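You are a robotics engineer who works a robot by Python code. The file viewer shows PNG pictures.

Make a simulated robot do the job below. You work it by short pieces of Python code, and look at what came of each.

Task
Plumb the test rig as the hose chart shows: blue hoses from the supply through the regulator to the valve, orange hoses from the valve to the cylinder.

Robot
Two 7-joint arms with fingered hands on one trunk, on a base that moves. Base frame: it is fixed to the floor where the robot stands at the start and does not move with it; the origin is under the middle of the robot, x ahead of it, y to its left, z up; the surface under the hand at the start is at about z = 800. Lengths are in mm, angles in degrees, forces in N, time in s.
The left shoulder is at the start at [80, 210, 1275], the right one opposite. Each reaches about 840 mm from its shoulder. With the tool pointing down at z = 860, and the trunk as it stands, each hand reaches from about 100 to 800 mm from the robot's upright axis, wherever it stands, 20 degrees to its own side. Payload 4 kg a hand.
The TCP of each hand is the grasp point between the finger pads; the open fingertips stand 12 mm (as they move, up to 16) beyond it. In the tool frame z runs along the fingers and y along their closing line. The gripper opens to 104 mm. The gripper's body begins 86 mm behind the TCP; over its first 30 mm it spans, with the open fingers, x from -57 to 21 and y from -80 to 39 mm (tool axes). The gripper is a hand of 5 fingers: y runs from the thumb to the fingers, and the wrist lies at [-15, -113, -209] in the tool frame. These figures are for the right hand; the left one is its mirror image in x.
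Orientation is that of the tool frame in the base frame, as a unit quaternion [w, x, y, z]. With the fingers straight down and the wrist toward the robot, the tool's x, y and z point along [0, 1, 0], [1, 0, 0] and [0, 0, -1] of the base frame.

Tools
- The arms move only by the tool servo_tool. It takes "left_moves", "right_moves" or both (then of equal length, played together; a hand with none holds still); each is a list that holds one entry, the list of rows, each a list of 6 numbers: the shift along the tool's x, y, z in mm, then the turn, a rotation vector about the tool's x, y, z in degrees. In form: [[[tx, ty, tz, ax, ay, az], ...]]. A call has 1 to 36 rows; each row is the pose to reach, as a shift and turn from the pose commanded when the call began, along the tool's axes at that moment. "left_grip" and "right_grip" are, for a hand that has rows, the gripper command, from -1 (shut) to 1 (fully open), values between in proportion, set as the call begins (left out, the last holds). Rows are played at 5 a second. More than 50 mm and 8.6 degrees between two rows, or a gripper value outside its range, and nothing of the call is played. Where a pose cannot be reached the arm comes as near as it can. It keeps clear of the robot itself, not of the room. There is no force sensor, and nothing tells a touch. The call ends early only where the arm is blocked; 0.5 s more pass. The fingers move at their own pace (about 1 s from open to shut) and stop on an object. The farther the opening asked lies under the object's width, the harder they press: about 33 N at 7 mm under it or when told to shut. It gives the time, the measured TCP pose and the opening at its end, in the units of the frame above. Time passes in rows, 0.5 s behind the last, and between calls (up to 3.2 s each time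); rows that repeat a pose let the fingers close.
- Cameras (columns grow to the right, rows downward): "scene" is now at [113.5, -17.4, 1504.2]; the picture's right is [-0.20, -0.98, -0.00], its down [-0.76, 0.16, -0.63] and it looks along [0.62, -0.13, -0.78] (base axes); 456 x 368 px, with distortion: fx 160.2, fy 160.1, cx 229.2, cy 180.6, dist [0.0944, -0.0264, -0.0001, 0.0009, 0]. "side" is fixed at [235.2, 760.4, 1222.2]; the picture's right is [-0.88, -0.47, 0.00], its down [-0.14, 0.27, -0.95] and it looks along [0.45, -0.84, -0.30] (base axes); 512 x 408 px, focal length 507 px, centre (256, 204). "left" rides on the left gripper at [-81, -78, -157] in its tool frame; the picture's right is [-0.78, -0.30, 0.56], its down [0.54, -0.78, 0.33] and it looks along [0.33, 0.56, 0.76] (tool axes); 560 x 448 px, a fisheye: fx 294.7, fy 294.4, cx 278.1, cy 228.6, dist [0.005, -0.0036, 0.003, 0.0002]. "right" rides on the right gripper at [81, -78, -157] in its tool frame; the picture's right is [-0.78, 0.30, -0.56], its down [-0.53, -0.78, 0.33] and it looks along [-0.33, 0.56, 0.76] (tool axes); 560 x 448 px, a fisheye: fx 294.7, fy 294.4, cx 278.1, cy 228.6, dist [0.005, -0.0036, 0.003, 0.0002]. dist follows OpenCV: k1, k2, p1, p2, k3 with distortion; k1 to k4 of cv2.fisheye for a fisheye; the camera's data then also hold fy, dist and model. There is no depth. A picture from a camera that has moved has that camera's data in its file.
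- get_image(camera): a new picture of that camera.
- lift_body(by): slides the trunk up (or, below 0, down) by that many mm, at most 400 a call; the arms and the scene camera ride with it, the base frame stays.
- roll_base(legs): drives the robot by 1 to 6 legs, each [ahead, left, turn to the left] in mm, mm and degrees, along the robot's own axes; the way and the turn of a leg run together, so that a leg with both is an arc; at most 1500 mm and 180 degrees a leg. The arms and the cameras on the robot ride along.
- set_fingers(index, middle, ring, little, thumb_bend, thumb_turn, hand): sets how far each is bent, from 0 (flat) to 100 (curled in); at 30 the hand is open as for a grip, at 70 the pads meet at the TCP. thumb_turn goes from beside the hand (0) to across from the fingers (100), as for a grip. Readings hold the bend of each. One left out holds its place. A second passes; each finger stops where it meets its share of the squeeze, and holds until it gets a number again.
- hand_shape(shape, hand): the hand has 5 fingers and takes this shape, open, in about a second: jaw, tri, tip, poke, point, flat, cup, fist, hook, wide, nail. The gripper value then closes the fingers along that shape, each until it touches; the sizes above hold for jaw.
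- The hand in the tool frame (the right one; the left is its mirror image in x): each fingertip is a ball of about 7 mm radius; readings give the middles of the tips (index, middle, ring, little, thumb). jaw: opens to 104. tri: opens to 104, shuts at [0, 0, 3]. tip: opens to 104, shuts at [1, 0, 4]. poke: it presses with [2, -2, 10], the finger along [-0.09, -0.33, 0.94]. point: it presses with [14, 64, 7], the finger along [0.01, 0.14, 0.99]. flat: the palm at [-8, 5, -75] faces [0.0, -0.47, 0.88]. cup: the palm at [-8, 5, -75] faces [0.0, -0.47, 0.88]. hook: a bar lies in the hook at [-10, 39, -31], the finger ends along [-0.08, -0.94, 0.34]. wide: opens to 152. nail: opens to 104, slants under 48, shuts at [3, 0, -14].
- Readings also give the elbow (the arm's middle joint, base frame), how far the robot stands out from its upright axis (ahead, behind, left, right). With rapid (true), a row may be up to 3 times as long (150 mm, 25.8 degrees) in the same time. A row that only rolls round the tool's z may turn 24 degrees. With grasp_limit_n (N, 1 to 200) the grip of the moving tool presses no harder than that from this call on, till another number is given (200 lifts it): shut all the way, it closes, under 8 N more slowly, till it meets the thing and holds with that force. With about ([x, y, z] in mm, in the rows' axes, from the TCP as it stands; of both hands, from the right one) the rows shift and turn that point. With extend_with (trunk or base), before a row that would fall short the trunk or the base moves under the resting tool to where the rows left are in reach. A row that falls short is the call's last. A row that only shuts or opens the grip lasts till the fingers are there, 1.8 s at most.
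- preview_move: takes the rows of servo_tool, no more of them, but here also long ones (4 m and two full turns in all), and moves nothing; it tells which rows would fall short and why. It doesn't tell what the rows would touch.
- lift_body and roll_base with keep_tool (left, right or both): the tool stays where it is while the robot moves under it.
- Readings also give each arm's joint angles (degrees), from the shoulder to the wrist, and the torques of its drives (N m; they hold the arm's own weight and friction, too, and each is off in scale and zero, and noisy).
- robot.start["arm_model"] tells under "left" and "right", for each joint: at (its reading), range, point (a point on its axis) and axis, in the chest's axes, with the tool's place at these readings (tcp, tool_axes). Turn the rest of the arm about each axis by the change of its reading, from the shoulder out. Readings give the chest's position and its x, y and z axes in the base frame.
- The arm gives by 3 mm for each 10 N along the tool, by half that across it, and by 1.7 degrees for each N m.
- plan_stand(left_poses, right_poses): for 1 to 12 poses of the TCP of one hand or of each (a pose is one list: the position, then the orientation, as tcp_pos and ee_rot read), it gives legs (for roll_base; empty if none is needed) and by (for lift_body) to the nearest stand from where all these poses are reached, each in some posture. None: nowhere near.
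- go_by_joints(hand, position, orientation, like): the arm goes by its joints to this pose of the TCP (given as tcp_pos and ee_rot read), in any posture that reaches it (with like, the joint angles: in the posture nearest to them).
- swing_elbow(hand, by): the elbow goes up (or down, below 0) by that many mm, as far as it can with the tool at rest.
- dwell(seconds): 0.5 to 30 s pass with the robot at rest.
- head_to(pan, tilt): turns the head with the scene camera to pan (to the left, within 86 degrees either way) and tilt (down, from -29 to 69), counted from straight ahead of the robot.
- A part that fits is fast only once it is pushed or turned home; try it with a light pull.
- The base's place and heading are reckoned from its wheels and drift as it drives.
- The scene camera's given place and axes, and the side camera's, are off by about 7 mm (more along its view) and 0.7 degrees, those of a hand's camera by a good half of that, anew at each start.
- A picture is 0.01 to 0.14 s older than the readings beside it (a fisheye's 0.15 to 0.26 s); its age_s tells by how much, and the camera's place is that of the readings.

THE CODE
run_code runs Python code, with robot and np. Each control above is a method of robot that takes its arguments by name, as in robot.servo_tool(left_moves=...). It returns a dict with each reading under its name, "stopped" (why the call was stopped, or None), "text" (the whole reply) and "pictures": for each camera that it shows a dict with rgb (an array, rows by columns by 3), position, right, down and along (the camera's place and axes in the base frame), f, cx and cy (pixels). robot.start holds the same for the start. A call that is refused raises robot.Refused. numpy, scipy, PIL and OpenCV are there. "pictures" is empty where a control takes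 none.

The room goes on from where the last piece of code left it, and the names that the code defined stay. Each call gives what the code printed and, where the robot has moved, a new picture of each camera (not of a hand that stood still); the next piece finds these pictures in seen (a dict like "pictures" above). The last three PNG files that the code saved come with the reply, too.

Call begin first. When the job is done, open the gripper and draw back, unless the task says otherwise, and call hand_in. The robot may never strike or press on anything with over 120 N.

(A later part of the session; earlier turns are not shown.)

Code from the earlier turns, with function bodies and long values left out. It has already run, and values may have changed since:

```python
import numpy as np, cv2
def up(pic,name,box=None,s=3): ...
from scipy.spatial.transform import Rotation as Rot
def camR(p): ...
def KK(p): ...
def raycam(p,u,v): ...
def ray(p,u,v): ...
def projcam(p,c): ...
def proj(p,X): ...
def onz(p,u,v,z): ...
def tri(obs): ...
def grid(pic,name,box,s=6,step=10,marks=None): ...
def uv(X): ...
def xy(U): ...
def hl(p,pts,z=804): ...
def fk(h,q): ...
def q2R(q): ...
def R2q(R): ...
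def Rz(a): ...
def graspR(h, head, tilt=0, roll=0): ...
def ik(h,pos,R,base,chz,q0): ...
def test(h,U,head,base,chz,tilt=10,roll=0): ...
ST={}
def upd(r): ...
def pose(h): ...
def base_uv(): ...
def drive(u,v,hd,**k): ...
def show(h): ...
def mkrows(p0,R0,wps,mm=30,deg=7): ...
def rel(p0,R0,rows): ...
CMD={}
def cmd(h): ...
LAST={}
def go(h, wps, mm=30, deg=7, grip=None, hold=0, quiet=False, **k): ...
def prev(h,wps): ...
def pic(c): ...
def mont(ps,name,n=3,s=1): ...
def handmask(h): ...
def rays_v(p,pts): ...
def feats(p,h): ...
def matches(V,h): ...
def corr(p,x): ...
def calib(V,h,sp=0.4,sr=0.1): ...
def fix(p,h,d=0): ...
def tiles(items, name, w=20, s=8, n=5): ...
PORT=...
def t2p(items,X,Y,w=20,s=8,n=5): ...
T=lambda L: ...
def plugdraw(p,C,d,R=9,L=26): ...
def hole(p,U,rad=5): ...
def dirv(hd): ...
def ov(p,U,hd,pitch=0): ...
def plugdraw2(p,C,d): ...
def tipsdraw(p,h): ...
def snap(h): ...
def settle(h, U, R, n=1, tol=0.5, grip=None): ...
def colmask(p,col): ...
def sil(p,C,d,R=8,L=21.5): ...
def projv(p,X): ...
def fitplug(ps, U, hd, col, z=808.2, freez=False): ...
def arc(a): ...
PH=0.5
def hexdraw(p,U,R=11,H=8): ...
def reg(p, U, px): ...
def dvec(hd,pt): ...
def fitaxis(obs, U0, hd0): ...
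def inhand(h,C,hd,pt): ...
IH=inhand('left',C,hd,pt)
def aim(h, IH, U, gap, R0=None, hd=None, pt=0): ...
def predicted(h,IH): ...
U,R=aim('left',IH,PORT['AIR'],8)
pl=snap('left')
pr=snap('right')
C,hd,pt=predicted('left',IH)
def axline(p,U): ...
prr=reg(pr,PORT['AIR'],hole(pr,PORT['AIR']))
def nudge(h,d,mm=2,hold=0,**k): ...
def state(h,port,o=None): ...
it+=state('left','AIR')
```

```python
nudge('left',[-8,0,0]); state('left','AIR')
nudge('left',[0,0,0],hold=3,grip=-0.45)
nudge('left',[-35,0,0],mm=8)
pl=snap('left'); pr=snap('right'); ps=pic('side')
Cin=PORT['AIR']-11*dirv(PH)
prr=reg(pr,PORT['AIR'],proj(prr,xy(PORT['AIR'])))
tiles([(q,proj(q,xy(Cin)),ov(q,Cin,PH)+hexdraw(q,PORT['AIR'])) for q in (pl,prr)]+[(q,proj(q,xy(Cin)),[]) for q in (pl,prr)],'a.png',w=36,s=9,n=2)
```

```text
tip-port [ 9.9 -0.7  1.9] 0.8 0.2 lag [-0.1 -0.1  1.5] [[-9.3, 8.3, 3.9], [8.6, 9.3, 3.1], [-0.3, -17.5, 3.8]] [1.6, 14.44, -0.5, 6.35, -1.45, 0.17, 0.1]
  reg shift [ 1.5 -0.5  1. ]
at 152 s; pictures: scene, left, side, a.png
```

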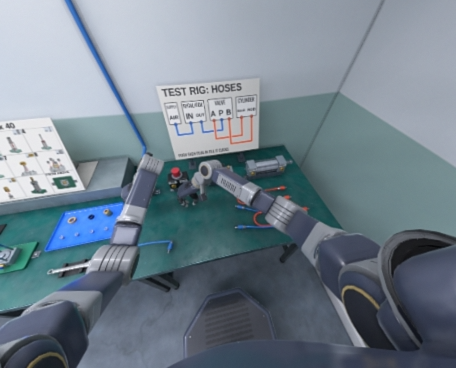

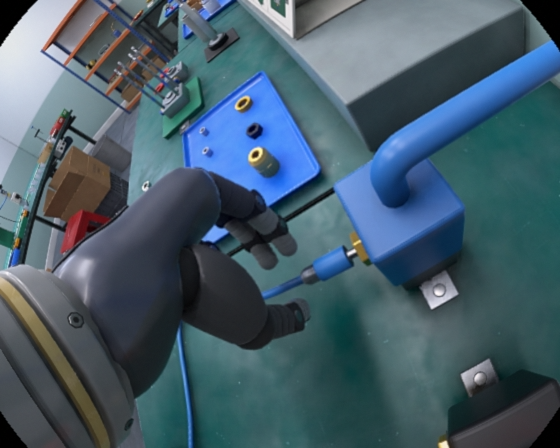

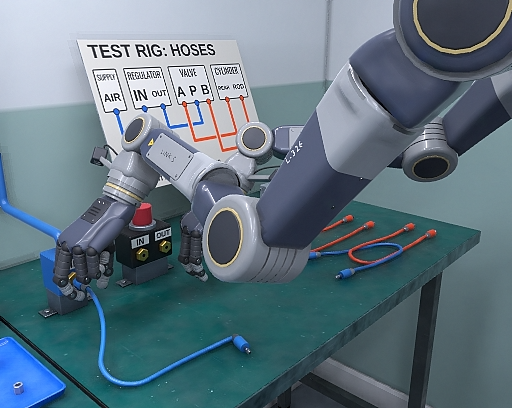

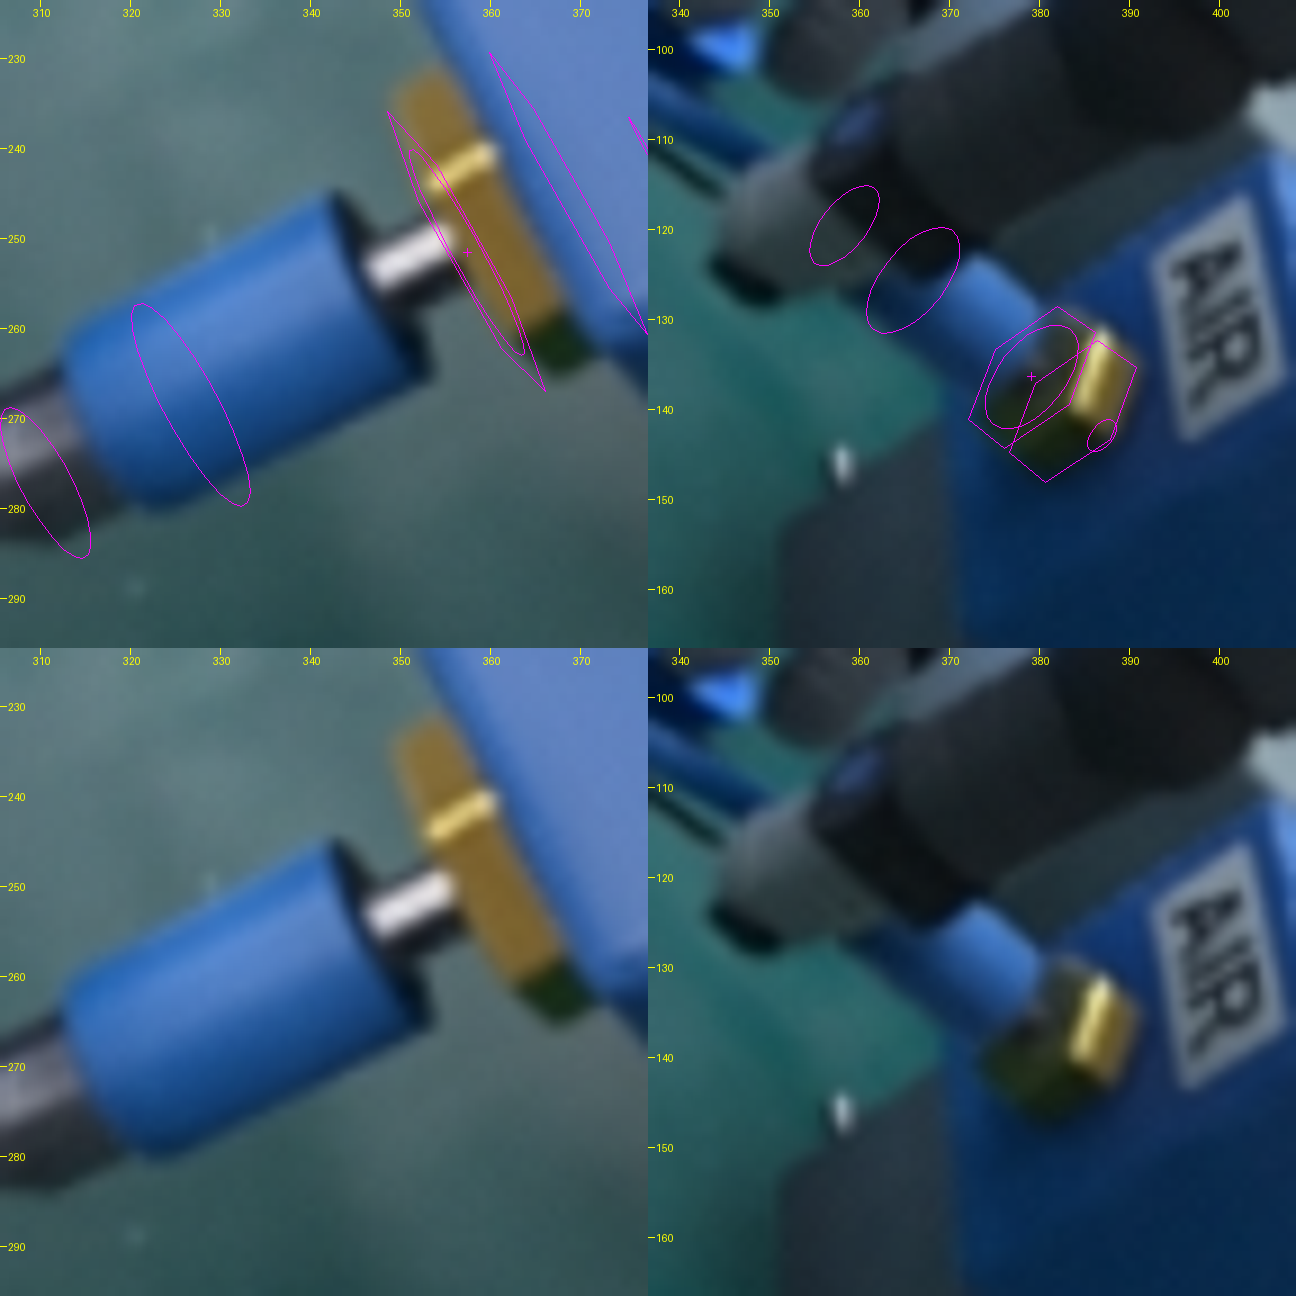

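```python
R=graspR('left',PH); U=PORT['AIR']+np.array([-6-11-6,2,2.5])
r=go('left',[(U,R)],mm=8); settle('left',U,R,tol=1.0)
nudge('left',[0,0,0],hold=5,grip=-1,grasp_limit_n=10)
def state(h,port,o=None):
    pl=snap(h); print('tcp-port',uv(pose(h)[0])-PORT[port],'lag',uv(pose(h)[0]-cmd(h)[0]),[ST[h+'_fingertips'][i] for i in (0,1,4)],ST[h+'_joint torques'])
    o=o or ('right' if h=='left' else 'left'); pr=fix(pic(o),o)
    return [(pl,(300 if h=='left' else 256,275),[]),(pr,proj(pr,xy(PORT[port]-[12,0,0])),[])]
it=state('left','AIR')
for d in (4,3,3):
    nudge('left',[d,0,0]); it+=state('left','AIR')
tiles(it[0::2]+it[1::2],'a.png',w=32,s=6,n=4)
```

```text
left uv [716.9 455.8 863.9] head 0.7 pitch 0.2 roll -0.1 open 29.1 q [   6.   50.  -25.   46.  -17. -100.   98.] elbow [ 411.  411. 1041.]
   lag [-0.8  0.1  1.6] [-0.1 -0.2  0.2]
left uv [719.4 456.3 861.2] head 0.7 pitch 0.2 roll -0.1 open 29.1 q [  6.  50. -25.  45. -17. -99.  99.] elbow [ 407.  409. 1038.]
tcp-port [-21.2   2.6   1.4] lag [1.  0.2 0.6] [[-9.4, 10.2, 5.5], [9.2, 9.9, 3.7], [-0.7, -14.1, 2.5]] [0.29, 13.06, -0.02, 6.1, -0.77, -0.09, -0.08]
tcp-port [-20.7   2.4   2.1] lag [-2.5  0.   1.3] [[-9.4, 10.2, 5.5], [9.2, 9.9, 3.7], [0.7, -14.1, 2.9]] [-0.35, 15.26, 0.23, 6.81, -1.09, 1.07, 0.15]
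tcp-port [-20.1   2.6   0.8] lag [-4.9  0.3 -0. ] [[-9.4, 10.2, 5.5], [10.2, 10.2, 3.3], [1.4, -14.1, 3.5]] [-1.27, 16.82, -0.35, 7.49, -0.86, 2.46, 0.32]
tcp-port [-18.5   3.5   0.2] lag [-6.3  1.2 -0.6] [[-9.4, 10.2, 5.5], [9.9, 11.2, 4.1], [1.4, -14.1, 3.5]] [-1.23, 18.75, -0.64, 8.99, -1.12, 3.47, 0.62]
at 160 s; pictures: scene, left, side, a.png
```

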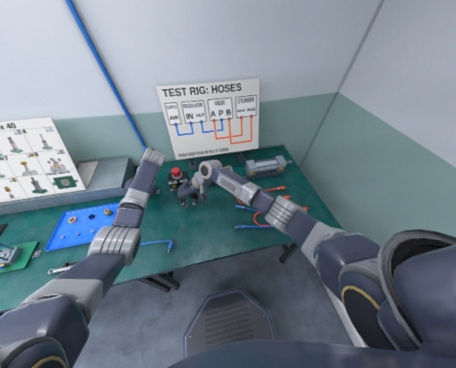

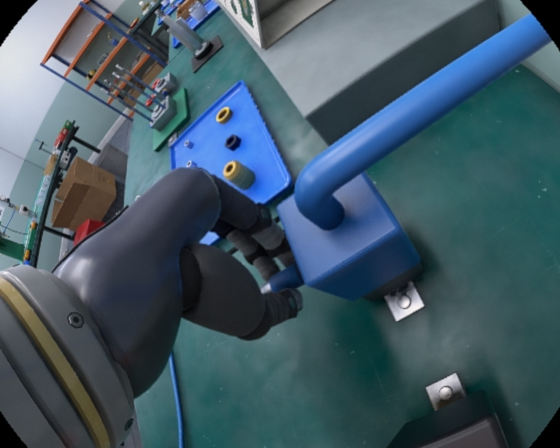

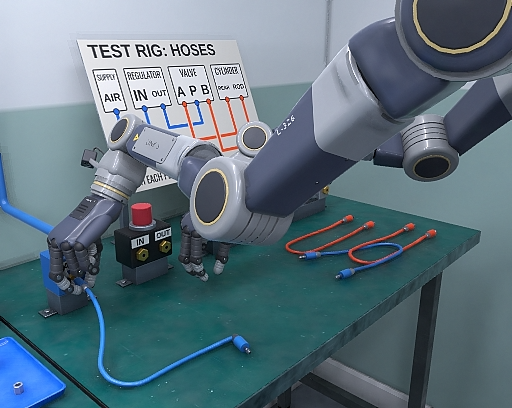

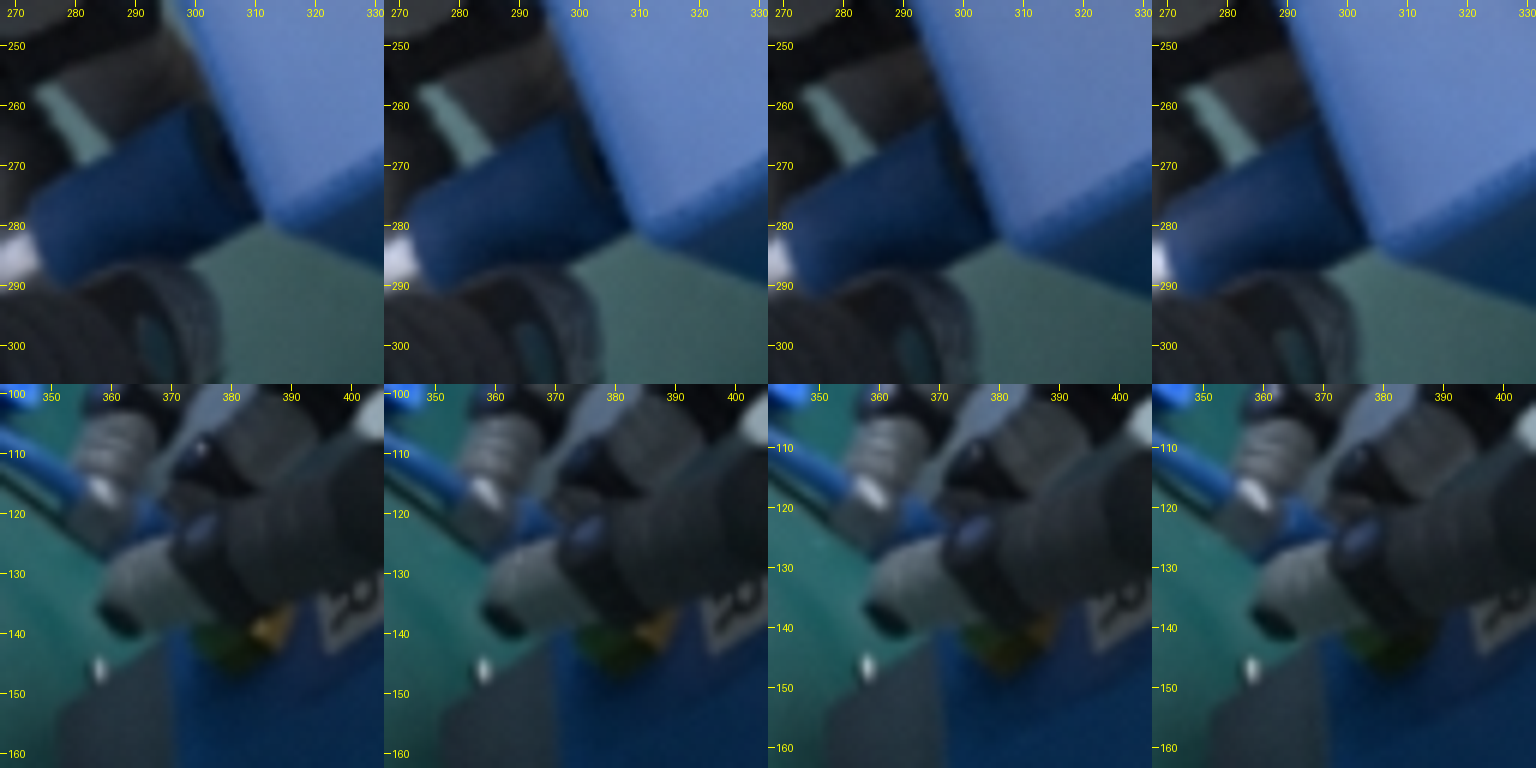

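```python
it=[]
for d in (2,2,2,2):
    nudge('left',[d,-0.2,0.2]); it+=state('left','AIR')
    if ST['left_opening']<3: break
tiles(it[0::2]+it[1::2],'a.png',w=32,s=6,n=len(it)//2)
```

```text
tcp-port [-16.6   3.   -0.5] lag [-6.4  0.8 -1.5] [[-8.8, 9.3, 5.1], [9.2, 11.6, 3.7], [1.4, -14.1, 3.5]] [-0.94, 17.87, -0.26, 8.53, -1.14, 2.64, 0.41]
tcp-port [-11.7   1.9  -2.2] lag [-3.5 -0.  -3.4] [[-7.6, 8.6, 5.7], [9.3, 11.1, 3.1], [0.5, -14.2, 3.1]] [-0.95, 18.76, -0.72, 9.04, -1.27, 2.36, 0.35]
tcp-port [-11.7   2.6  -0.8] lag [-5.5  0.8 -2.2] [[-9.4, 7.7, 4.4], [8.9, 10.6, 3.0], [0.5, -14.2, 3.1]] [-1.13, 20.0, -0.79, 9.07, -1.4, 2.65, 0.49]
tcp-port [-11.3   2.8  -1.3] lag [-7.1  1.2 -2.9] [[-9.4, 7.7, 4.4], [8.9, 10.6, 3.0], [0.5, -14.2, 3.1]] [-1.25, 21.03, -0.36, 9.96, -1.72, 3.33, 0.56]
at 165 s; pictures: scene, left, side, a.png
```

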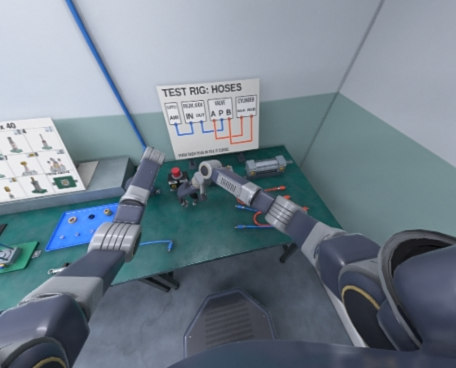

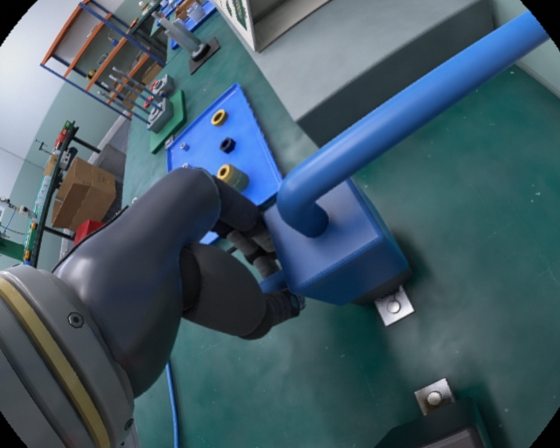

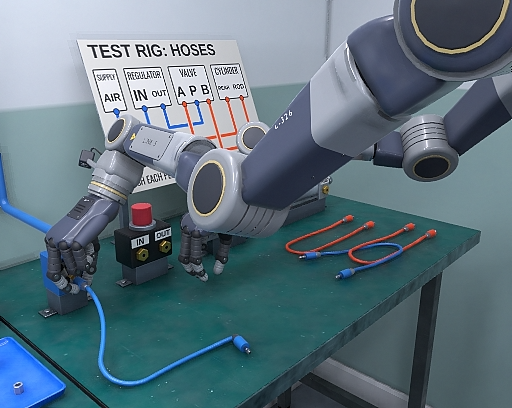

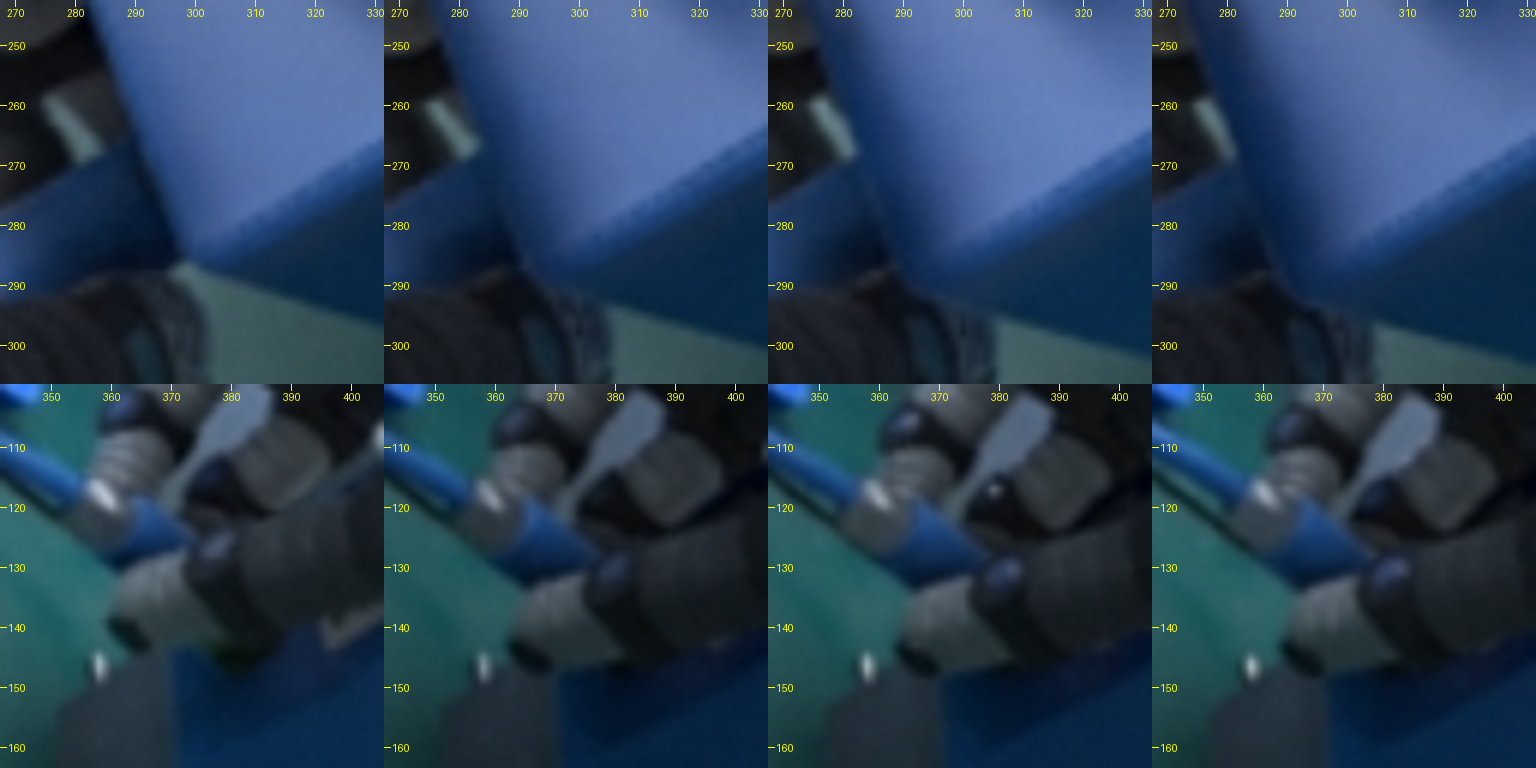

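```python
it=[]
for d in (-7,-3,-2,-2):
    nudge('left',[d,0,0]); it+=state('left','AIR')
tiles(it[0::2]+it[1::2],'a.png',w=32,s=6,n=len(it)//2)
```

```text
tcp-port [-11.4   1.3  -1.3] lag [-0.2 -0.2 -2.9] [[-8.9, 8.8, 5.5], [8.9, 10.6, 3.0], [-2.0, -13.6, 3.1]] [-0.26, 16.52, -0.38, 8.02, -1.17, 0.66, 0.09]
tcp-port [-13.4  -0.2   0.2] lag [ 0.8 -1.7 -1.4] [[-8.9, 8.8, 5.5], [8.9, 10.6, 3.0], [-0.8, -12.4, 3.3]] [0.75, 15.88, 0.27, 6.86, -1.37, -0.62, -0.04]
tcp-port [-14.5   2.    0.9] lag [ 1.7  0.5 -0.7] [[-8.9, 8.8, 5.5], [8.9, 10.6, 3.0], [-0.8, -13.3, 2.8]] [1.1, 14.56, -0.38, 6.8, -1.33, -1.21, -0.11]
tcp-port [-14.9   2.1   1. ] lag [ 3.3  0.6 -0.6] [[-8.9, 8.8, 5.5], [9.5, 11.1, 3.2], [-0.8, -13.3, 2.8]] [1.44, 14.3, -0.12, 6.48, -1.35, -1.64, -0.14]
at 171 s; pictures: scene, left, side, a.png
```

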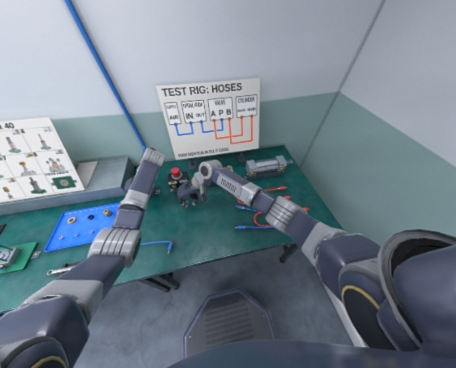

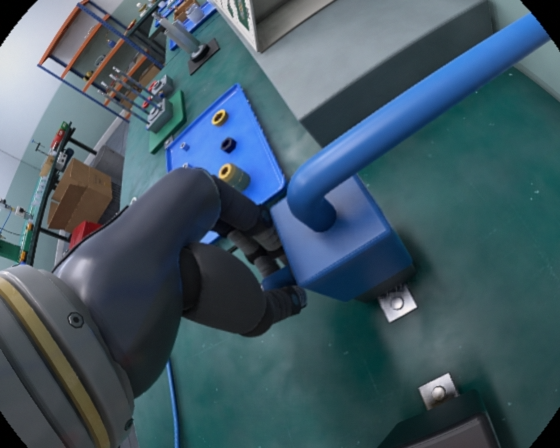

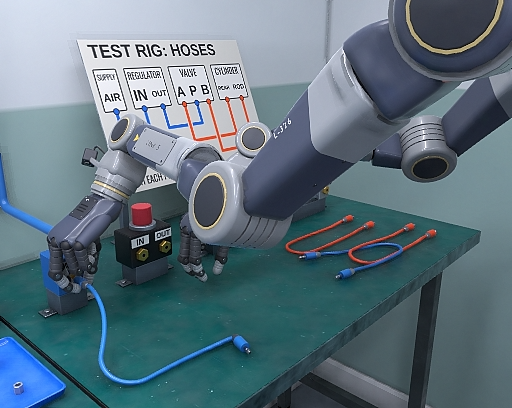

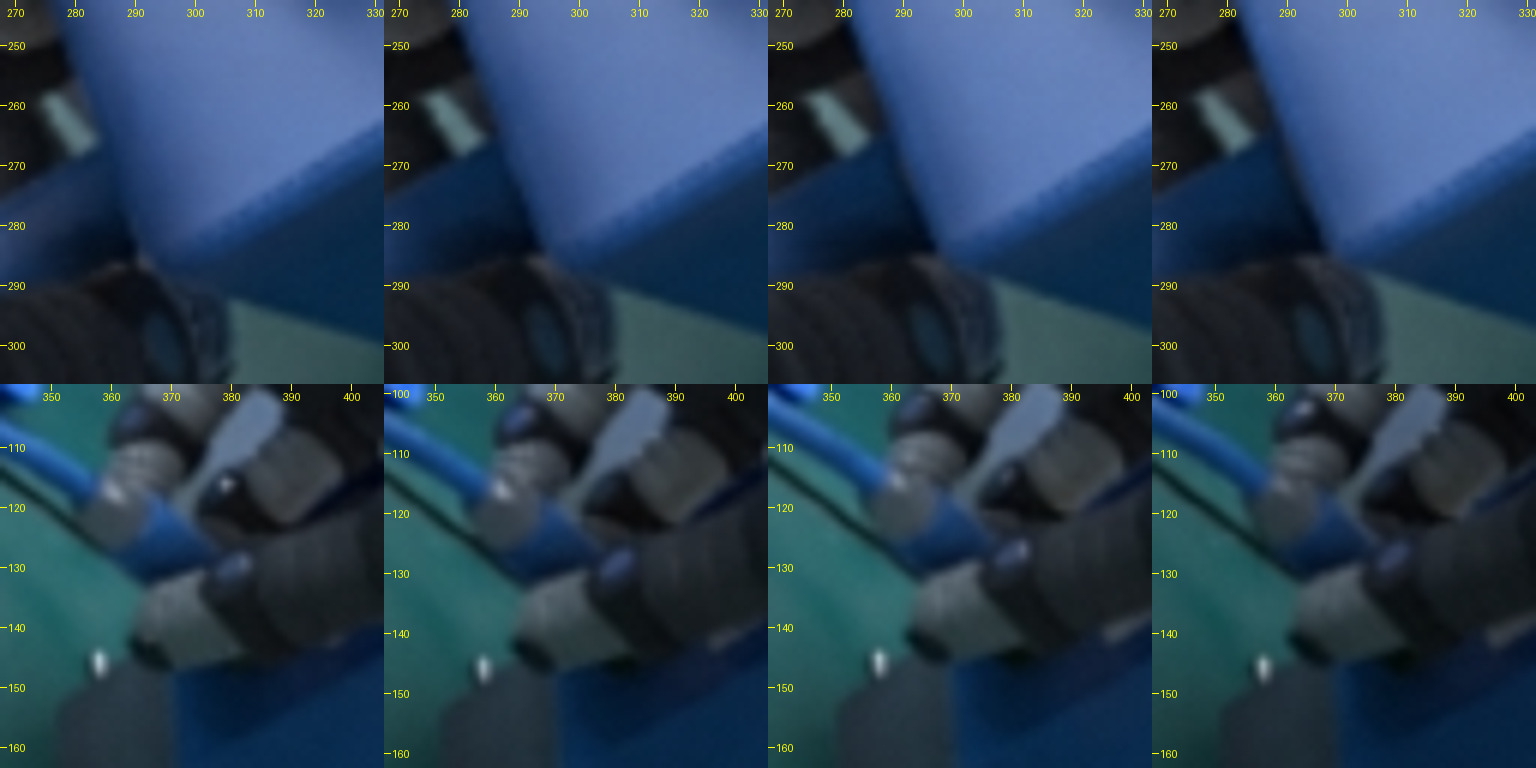

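```python
nudge('left',[4,0,0])
nudge('left',[0,0,0],hold=3,grip=-0.45)
r=go('left',[(PORT['AIR']+[-56,2,4],graspR('left',PH))],mm=8)
pl=snap('left'); pr=snap('right')
tiles([(q,proj(q,xy(Cin)),ov(q,Cin,PH)+hexdraw(q,PORT['AIR'])) for q in (pl,pr)],'a.png',w=36,s=9,n=2)
```

```text
left uv [683.6 454.7 864.6] head 0.7 pitch 0.1 roll -0.1 open 29.9 q [   9.   44.  -28.   58.  -18. -105.   98.] elbow [ 382.  420. 1014.]
   lag [-1.1 -1.1  0.8] [-0.1 -0.1  0.2]
at 176 s; pictures: scene, left, side, a.png
```

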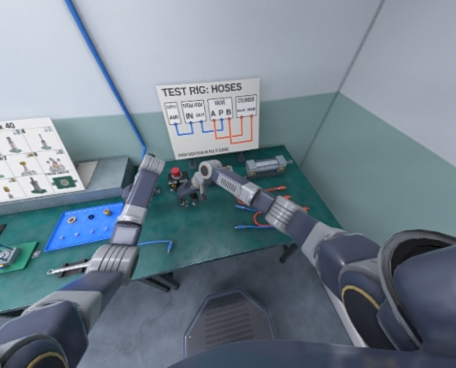

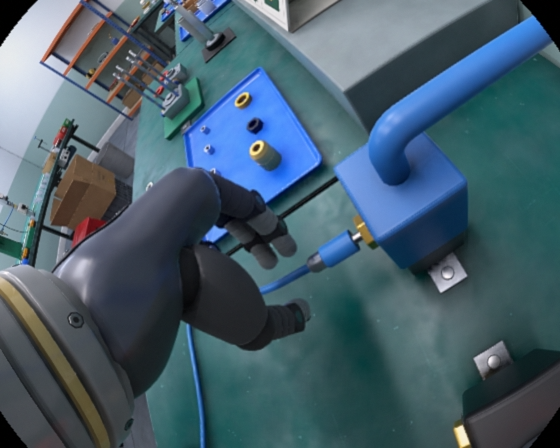

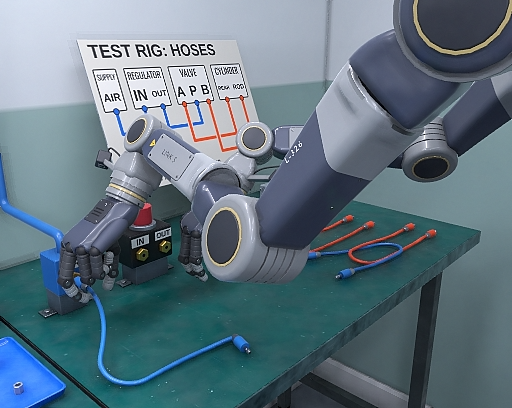

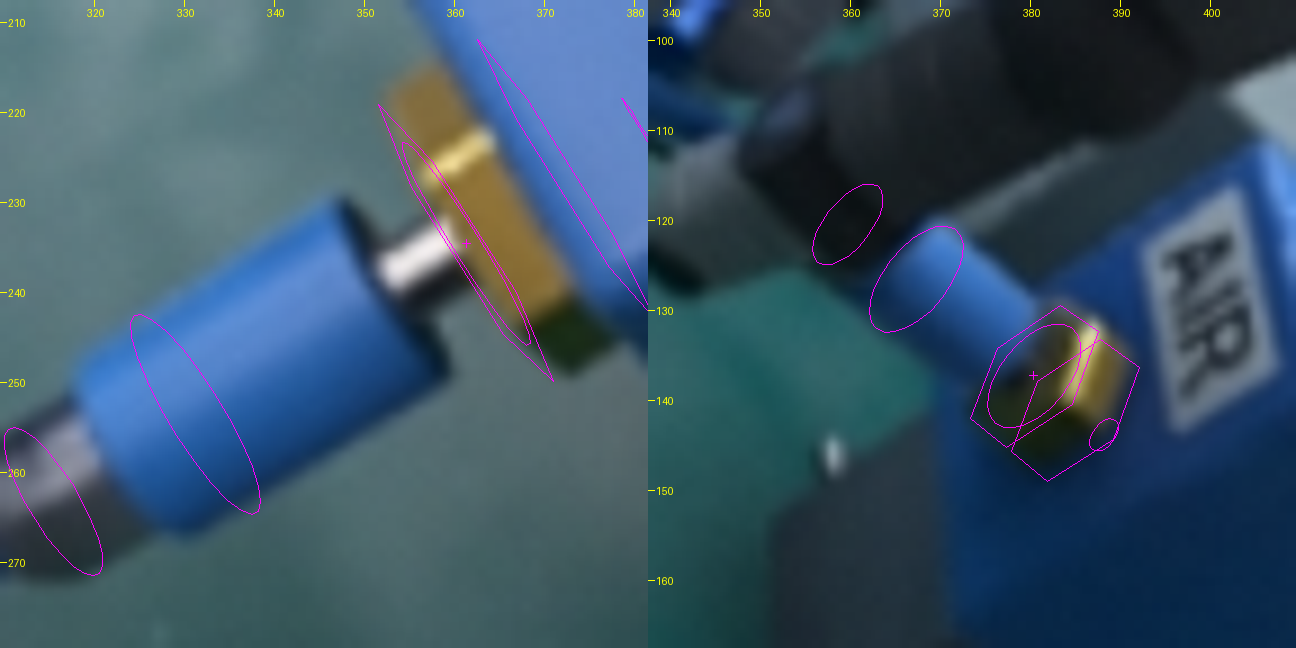

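```python
R=graspR('left',PH); U=PORT['AIR']+np.array([-5.5-11-7,2,3.5])
r=go('left',[(U,R)],mm=8); settle('left',U,R,tol=1.5)
nudge('left',[0,0,0],hold=5,grip=-1,grasp_limit_n=22)
it=state('left','AIR')
for d in (8,4,3,3):
    nudge('left',[d,0,0.3]); it+=state('left','AIR')
tiles(it[0::2]+it[1::2],'a.png',w=26,s=6,n=5)
```

```text
left uv [716.6 455.3 864.7] head 0.7 pitch 0.1 roll -0.1 open 29.9 q [   6.   50.  -26.   46.  -17. -100.   99.] elbow [ 409.  413. 1040.]
   lag [-0.6 -0.4  1.4] [-0.1 -0.1  0.2]
left uv [717.9 455.2 862.9] head 0.7 pitch 0.1 roll -0.1 open 29.9 q [   6.   51.  -26.   46.  -17. -100.   99.] elbow [ 408.  412. 1038.]
tcp-port [-22.6   1.3   2.9] lag [ 0.4 -1.2  0.9] [[-7.8, 9.6, 4.5], [9.6, 8.7, 4.1], [0.4, -14.0, 2.6]] [1.03, 12.96, 0.0, 5.5, -0.98, -0.53, 0.07]
tcp-port [-21.3   3.    2.4] lag [-6.3  0.5  0.1] [[-6.8, 9.7, 3.4], [9.6, 8.7, 4.1], [1.9, -13.9, 2.4]] [-0.41, 16.86, 0.47, 8.11, -1.29, 2.05, 0.35]
tcp-port [-19.2   2.8   1.7] lag [-8.3  0.4 -0.9] [[-6.9, 9.7, 3.5], [9.6, 8.7, 4.1], [2.9, -14.3, 1.7]] [-0.64, 19.35, -0.84, 8.95, -1.44, 3.89, 0.61]
tcp-port [-17.7   3.9   1.6] lag [-9.8  1.5 -1.3] [[-6.9, 9.7, 3.5], [11.2, 9.3, 3.7], [3.3, -14.3, 2.4]] [-0.95, 20.39, -0.57, 9.23, -1.56, 4.53, 0.71]
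off by [-11.8   1.   -2.3] clock: 185.9
left_tcp_pos: [819.0, 250.0, 860.7]
left_ee_rot: [-0.009, 0.122, 0.993, 0.001]
left_opening: 8.3
left_shape: tri
left_bend: [69.0, 68.0, 100.0, 100.0, 64.0, 100.0]
left_fingertips: [[-6.9, 9.7, 3.5], [11.2, 9.3, 3.7], [24.9, -3.5, -66.1], [37.1, -5.9, -70.8], [5.5, -14.3, 2.0]]
left_joint angles: [4.8, 54.2, -25.4, 37.9, -15.8, -97.7, 99.4]
left_joint torques: [-1.75, 22.31, -0.24, 10
left uv [724.  457.3 860.7] head 1.3 pitch -1.0 roll -0.0 open 8.3 q [  5.  54. -25.  38. -16. -98.  99.] elbow [ 421.  403. 1054.]
tcp-port [-16.6   3.5   0.8] lag [0. 0. 0.] [[-6.9, 9.7, 3.5], [11.2, 9.3, 3.7], [5.5, -14.3, 2.0]] [-1.5, 22.05, -0.53, 10.34, -1.8, 5.36, 0.77]
at 186 s; pictures: scene, left, side, a.png
```

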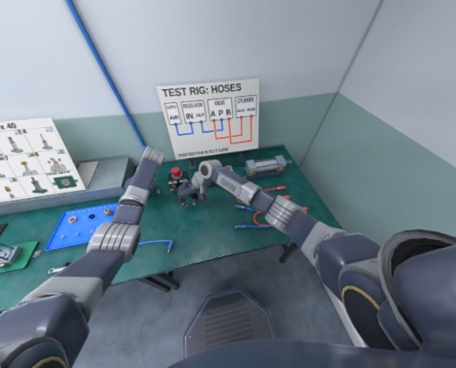

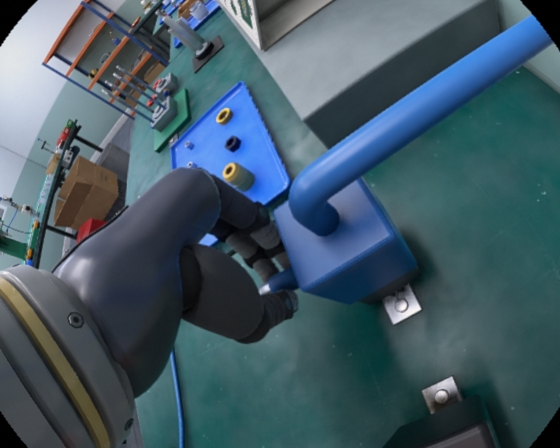

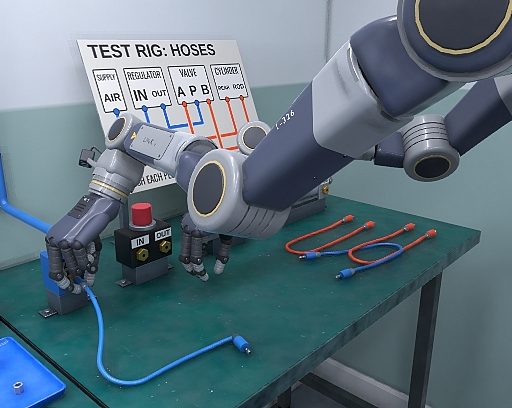

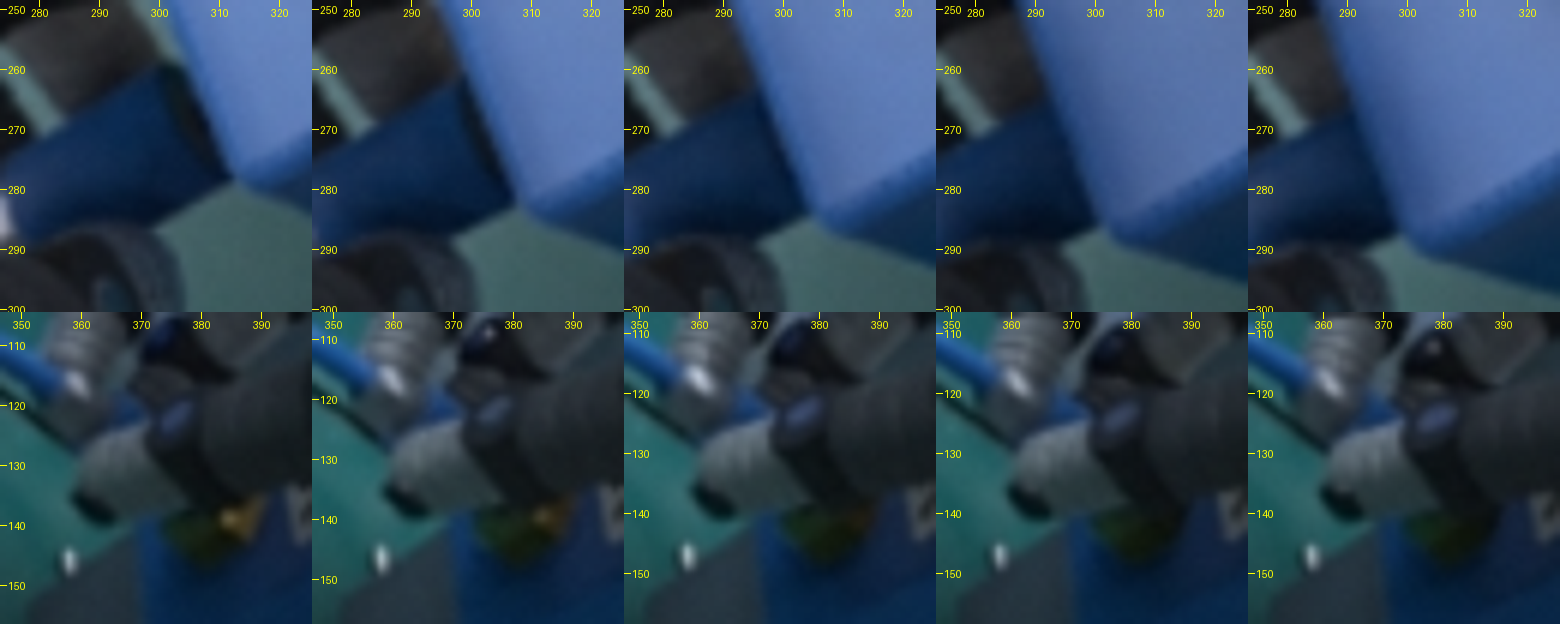

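```python
CMD['left']=(xy([735.8,456.3,863.0]),graspR('left',PH))
import inspect
LAGMAX=12
def go(h,wps,mm=30,deg=7,grip=None,hold=0,quiet=False,lagmax=12,**k):
    p0,R0=cmd(h); rows=mkrows(p0,R0,[(xy(U),R) for U,R in wps],mm,deg); rows+= [rows[-1]]*hold
    while rows:
        ch=rows[:36]
        for i,(p,R) in enumerate(ch):
            if np.degrees(Rot.from_matrix(R0.T@R).magnitude())>165: ch=ch[:i]; break
        rows=rows[len(ch):]
        a={h+'_moves':[rel(p0,R0,ch)]}
        if grip is not None: a[h+'_grip']=grip
        r=upd(robot.servo_tool(**a,**k)); LAST.update(r['pictures'])
        p0,R0=ch[-1]; pm,Rm=pose(h)
        if r['stopped'] or np.linalg.norm(pm-p0)>lagmax:
            print('off by',uv(pm-p0),r['text'][:200]); CMD.pop(h,None); show(h); raise RuntimeError('move fell short')
        CMD[h]=(p0,R0)
    if not quiet: show(h); print('   lag',uv(pm-p0),np.degrees(Rot.from_matrix(Rm@R0.T).as_rotvec()))
    return r
def nudge(h,d,mm=2,hold=0,**k):
    p,R=cmd(h); return go(h,[(uv(p)+np.array(d,float),R)],mm=mm,hold=hold,quiet=True,lagmax=30,**k)
it=[]
for d in (2,2,2):
    nudge('left',[d,-0.3,0.3]); it+=state('left','AIR')
    if ST['left_opening']<3: break
tiles(it[0::2]+it[1::2],'a.png',w=26,s=7,n=len(it)//2)
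```

```text
tcp-port [-15.4   3.4   1.4] lag [-12.4   1.2  -2.1] [[-6.9, 9.7, 3.5], [10.9, 9.9, 4.2], [5.5, -14.3, 2.0]] [-1.85, 23.26, -1.06, 11.01, -1.72, 5.92, 0.86]
tcp-port [-14.8   3.7   1.1] lag [-13.9   1.8  -2.7] [[-6.9, 9.7, 3.5], [10.9, 9.9, 4.2], [6.4, -13.8, 2.1]] [-2.24, 23.7, -0.66, 11.08, -1.69, 6.36, 0.97]
tcp-port [-9.2  3.7  1.9] lag [-10.3   2.   -2.2] [[-6.9, 9.7, 3.5], [10.8, 9.6, 3.7], [7.0, -14.2, 2.0]] [-2.07, 22.49, -0.41, 11.17, -1.82, 5.26, 0.72]
at 190 s; pictures: scene, left, side, a.png
```

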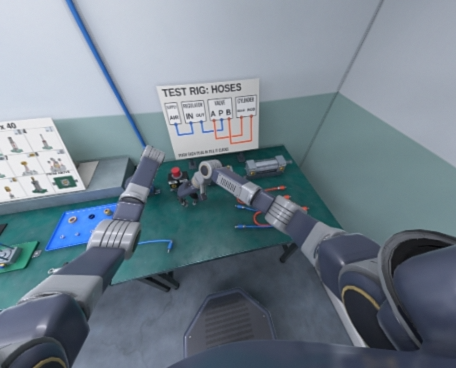

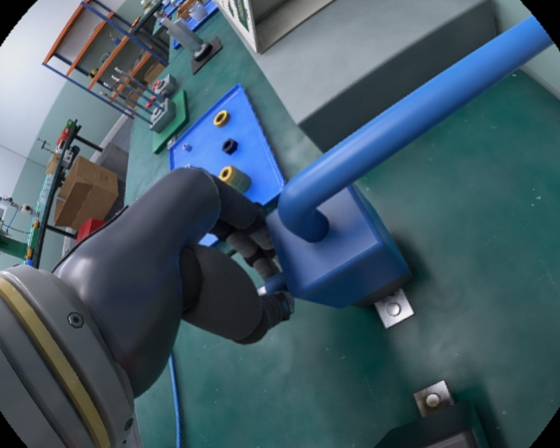

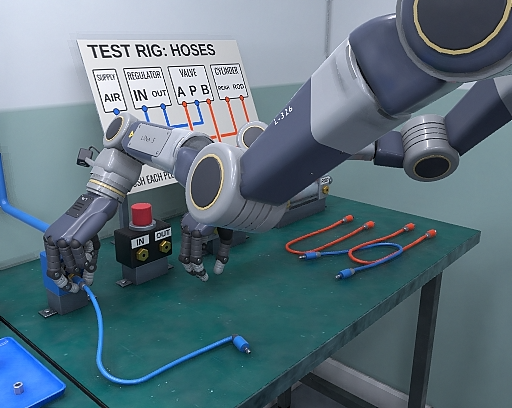

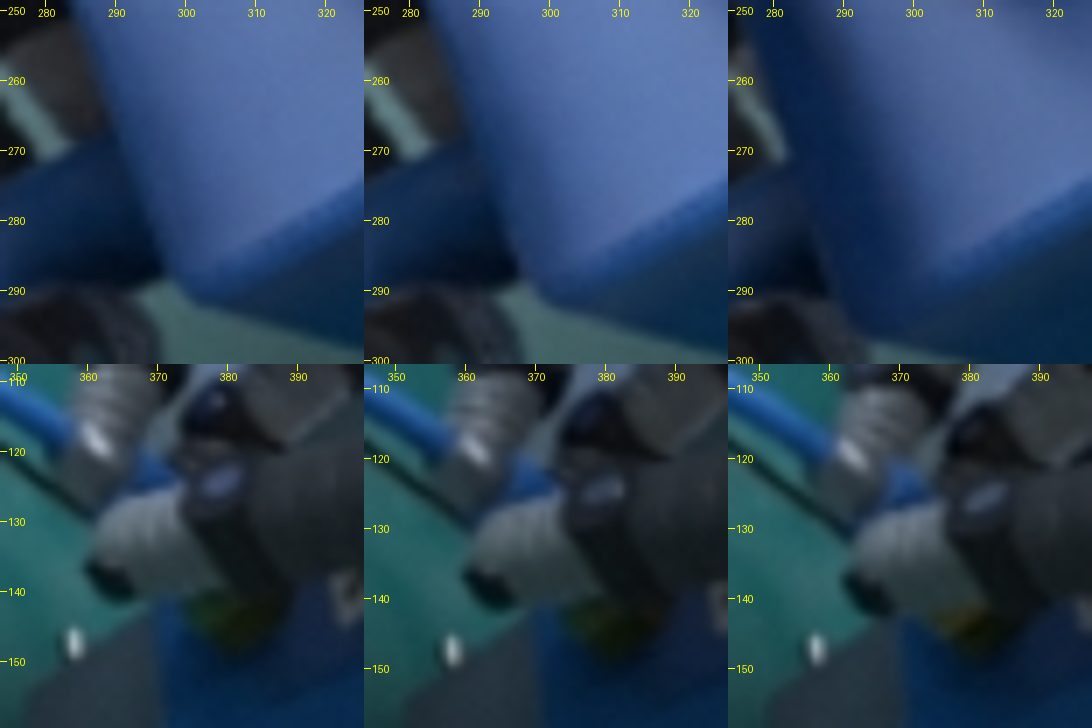

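```python
nudge('left',[2,0,0]); it=state('left','AIR')
nudge('left',[-18,0.5,-1],mm=4); it+=state('left','AIR')
nudge('left',[-8,0,0],mm=3); it+=state('left','AIR')
nudge('left',[5,0,0])
nudge('left',[0,0,0],hold=3,grip=-0.45)
r=go('left',[(PORT['AIR']+[-56,2,4],graspR('left',PH))],mm=8)
pl=snap('left'); pr=snap('right')
tiles(it[0::2]+it[1::2],'b.png',w=26,s=7,n=len(it)//2)
tiles([(q,proj(q,xy(Cin)),ov(q,Cin,PH)+hexdraw(q,PORT['AIR'])) for q in (pl,pr)],'a.png',w=36,s=9,n=2)
```

```text
tcp-port [-8.8  3.8  1.7] lag [-11.9   2.1  -2.4] [[-6.9, 9.7, 3.5], [10.8, 9.6, 3.7], [7.4, -13.9, 2.3]] [-1.66, 23.91, -1.31, 11.46, -1.76, 5.98, 0.87]
tcp-port [-12.9   2.6   2.9] lag [ 2.1  0.4 -0.2] [[-8.0, 9.1, 3.8], [10.8, 9.6, 3.7], [3.9, -13.7, 1.9]] [1.09, 13.42, -0.19, 5.91, -1.09, -1.14, -0.12]
tcp-port [-17.8   2.4   3.9] lag [5.2 0.2 0.8] [[-8.3, 9.6, 3.6], [9.2, 8.9, 3.5], [2.4, -12.3, 1.6]] [1.8, 11.11, 0.32, 4.72, -0.86, -2.66, -0.44]
left uv [684.2 455.8 865. ] head 0.7 pitch 0.3 roll -0.2 open 26.6 q [   9.   44.  -27.   58.  -19. -105.   97.] elbow [ 382.  415. 1015.]
   lag [-0.6  0.   1.2] [-0.3 -0.2  0.2]
at 200 s; pictures: scene, left, side, b.png, a.png
```

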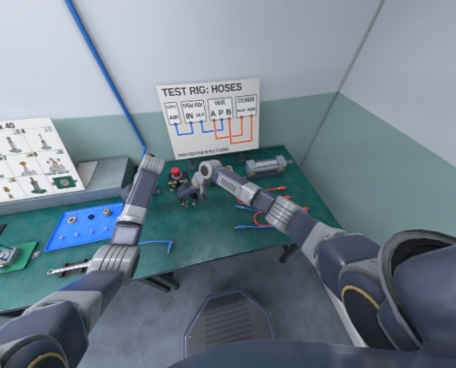

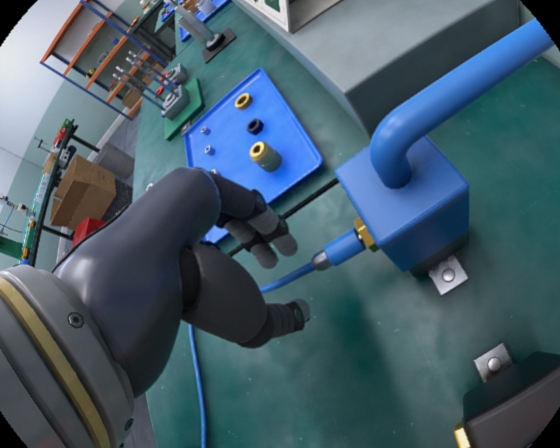

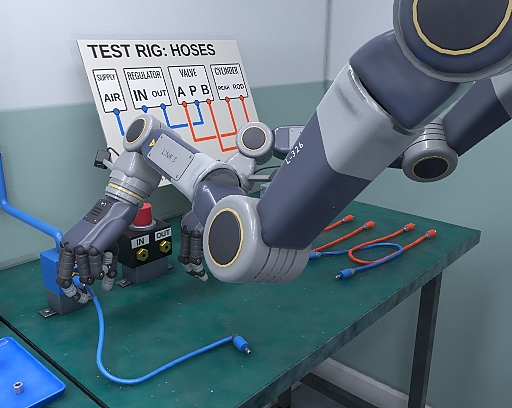

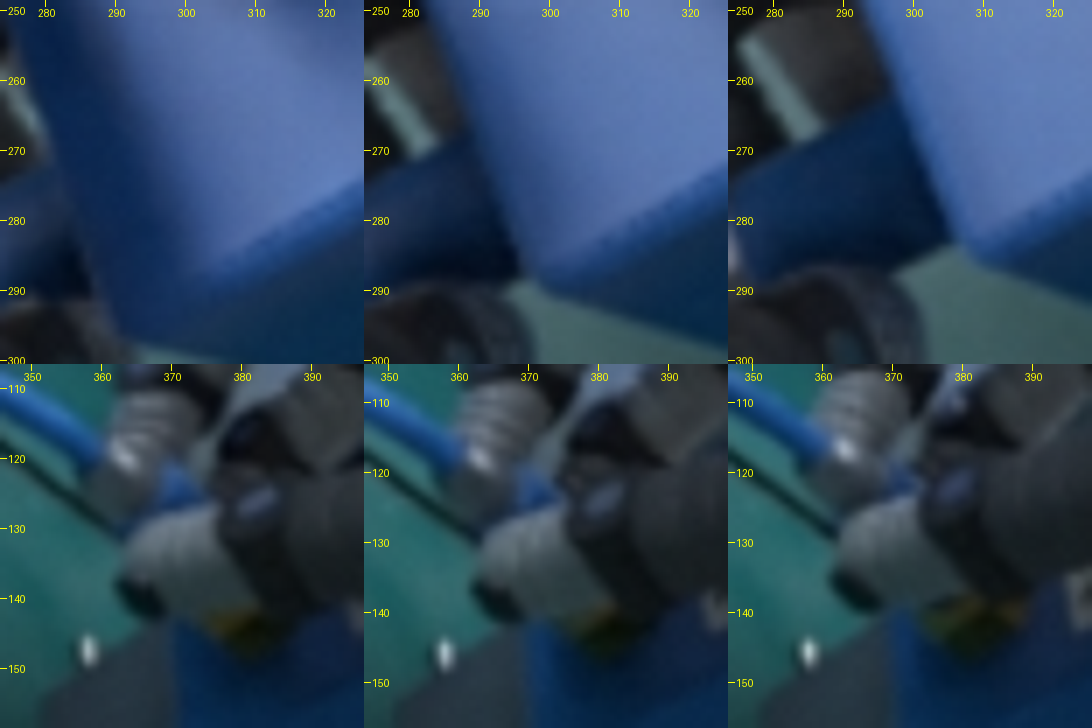

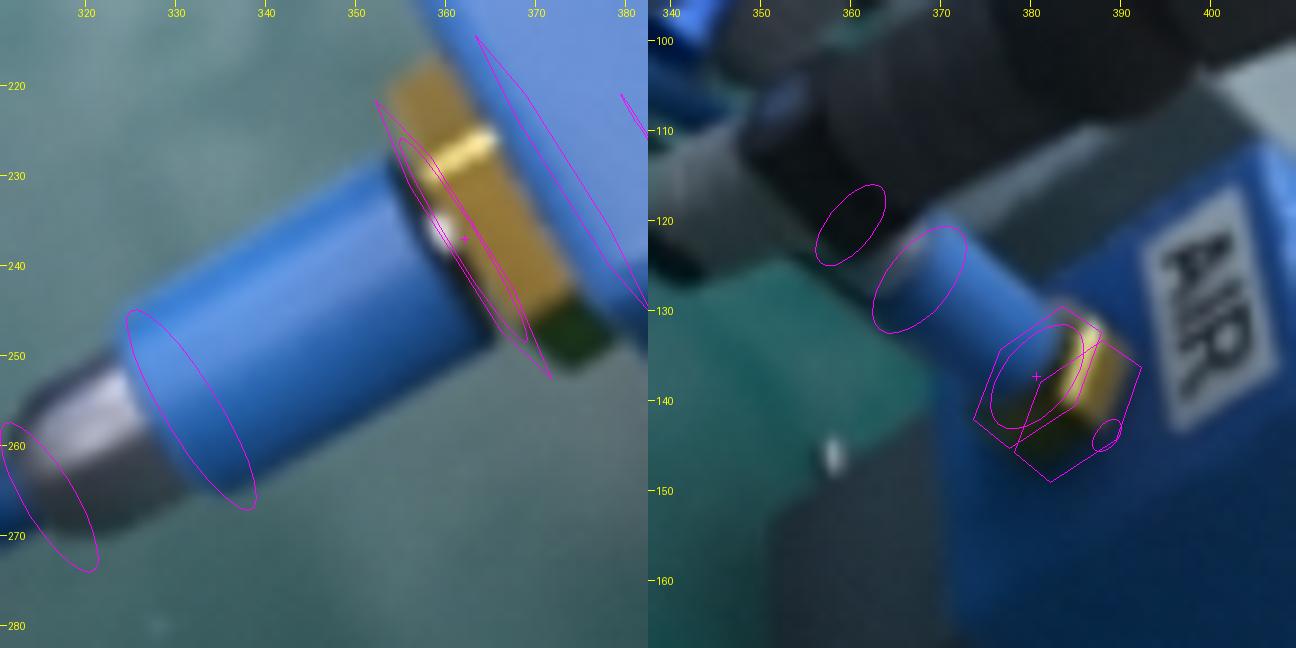

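```python
r=go('right',[([620,150,900],graspR('right',165,0,0)),([630,100,900],graspR('right',160,0,0))])
r=go('left',[([684,456,920],graspR('left',PH))],mm=15)
ps=pic('side'); Ua=uv(onz(ps,243,343,808)); print(Ua)
r=go('left',[([560,380,910],graspR('left',-90)),([Ua[0]+10,Ua[1],870],graspR('left',-185))],grip=-0.3)
pb=snap('left')
Ca,ha=fitplug([pb],Ua+[-3,0,0],-195,'blue'); print(Ca,ha)
tiles([(pb,proj(pb,xy(Ca)),ov(pb,Ca,ha))],'a.png',w=50,s=7)
```

```text
right uv [626.8 100.7 902.2] head 160.3 pitch -0.0 roll 0.4 open 17.9 q [ 28.  41. -51.  81.  58. -79. -44.] elbow [ 346. -145. 1012.]
   lag [-3.2  0.7  2.2] [ 0.3 -0.2  0.3]
left uv [683.7 455.8 919.8] head 0.7 pitch 0.3 roll -0.2 open 26.6 q [  10.   48.  -28.   64.  -18. -113.   93.] elbow [ 399.  426. 1030.]
   lag [-0.3 -0.2 -0.2] [-0.3 -0.2  0.2]
[477.4 344.3 808. ]
left uv [487.1 343.  870.8] head 175.4 pitch -0.0 roll 0.1 open 33.0 q [  50.   19.  -45.   98.   54. -110.  -82.] elbow [237. 449. 956.]
   lag [-0.4 -1.4  0.8] [-0.1  0.   0.4]
[481.3 347.  808.2] -196.72142426129344
at 209 s; pictures: scene, right, left, side, a.png
```

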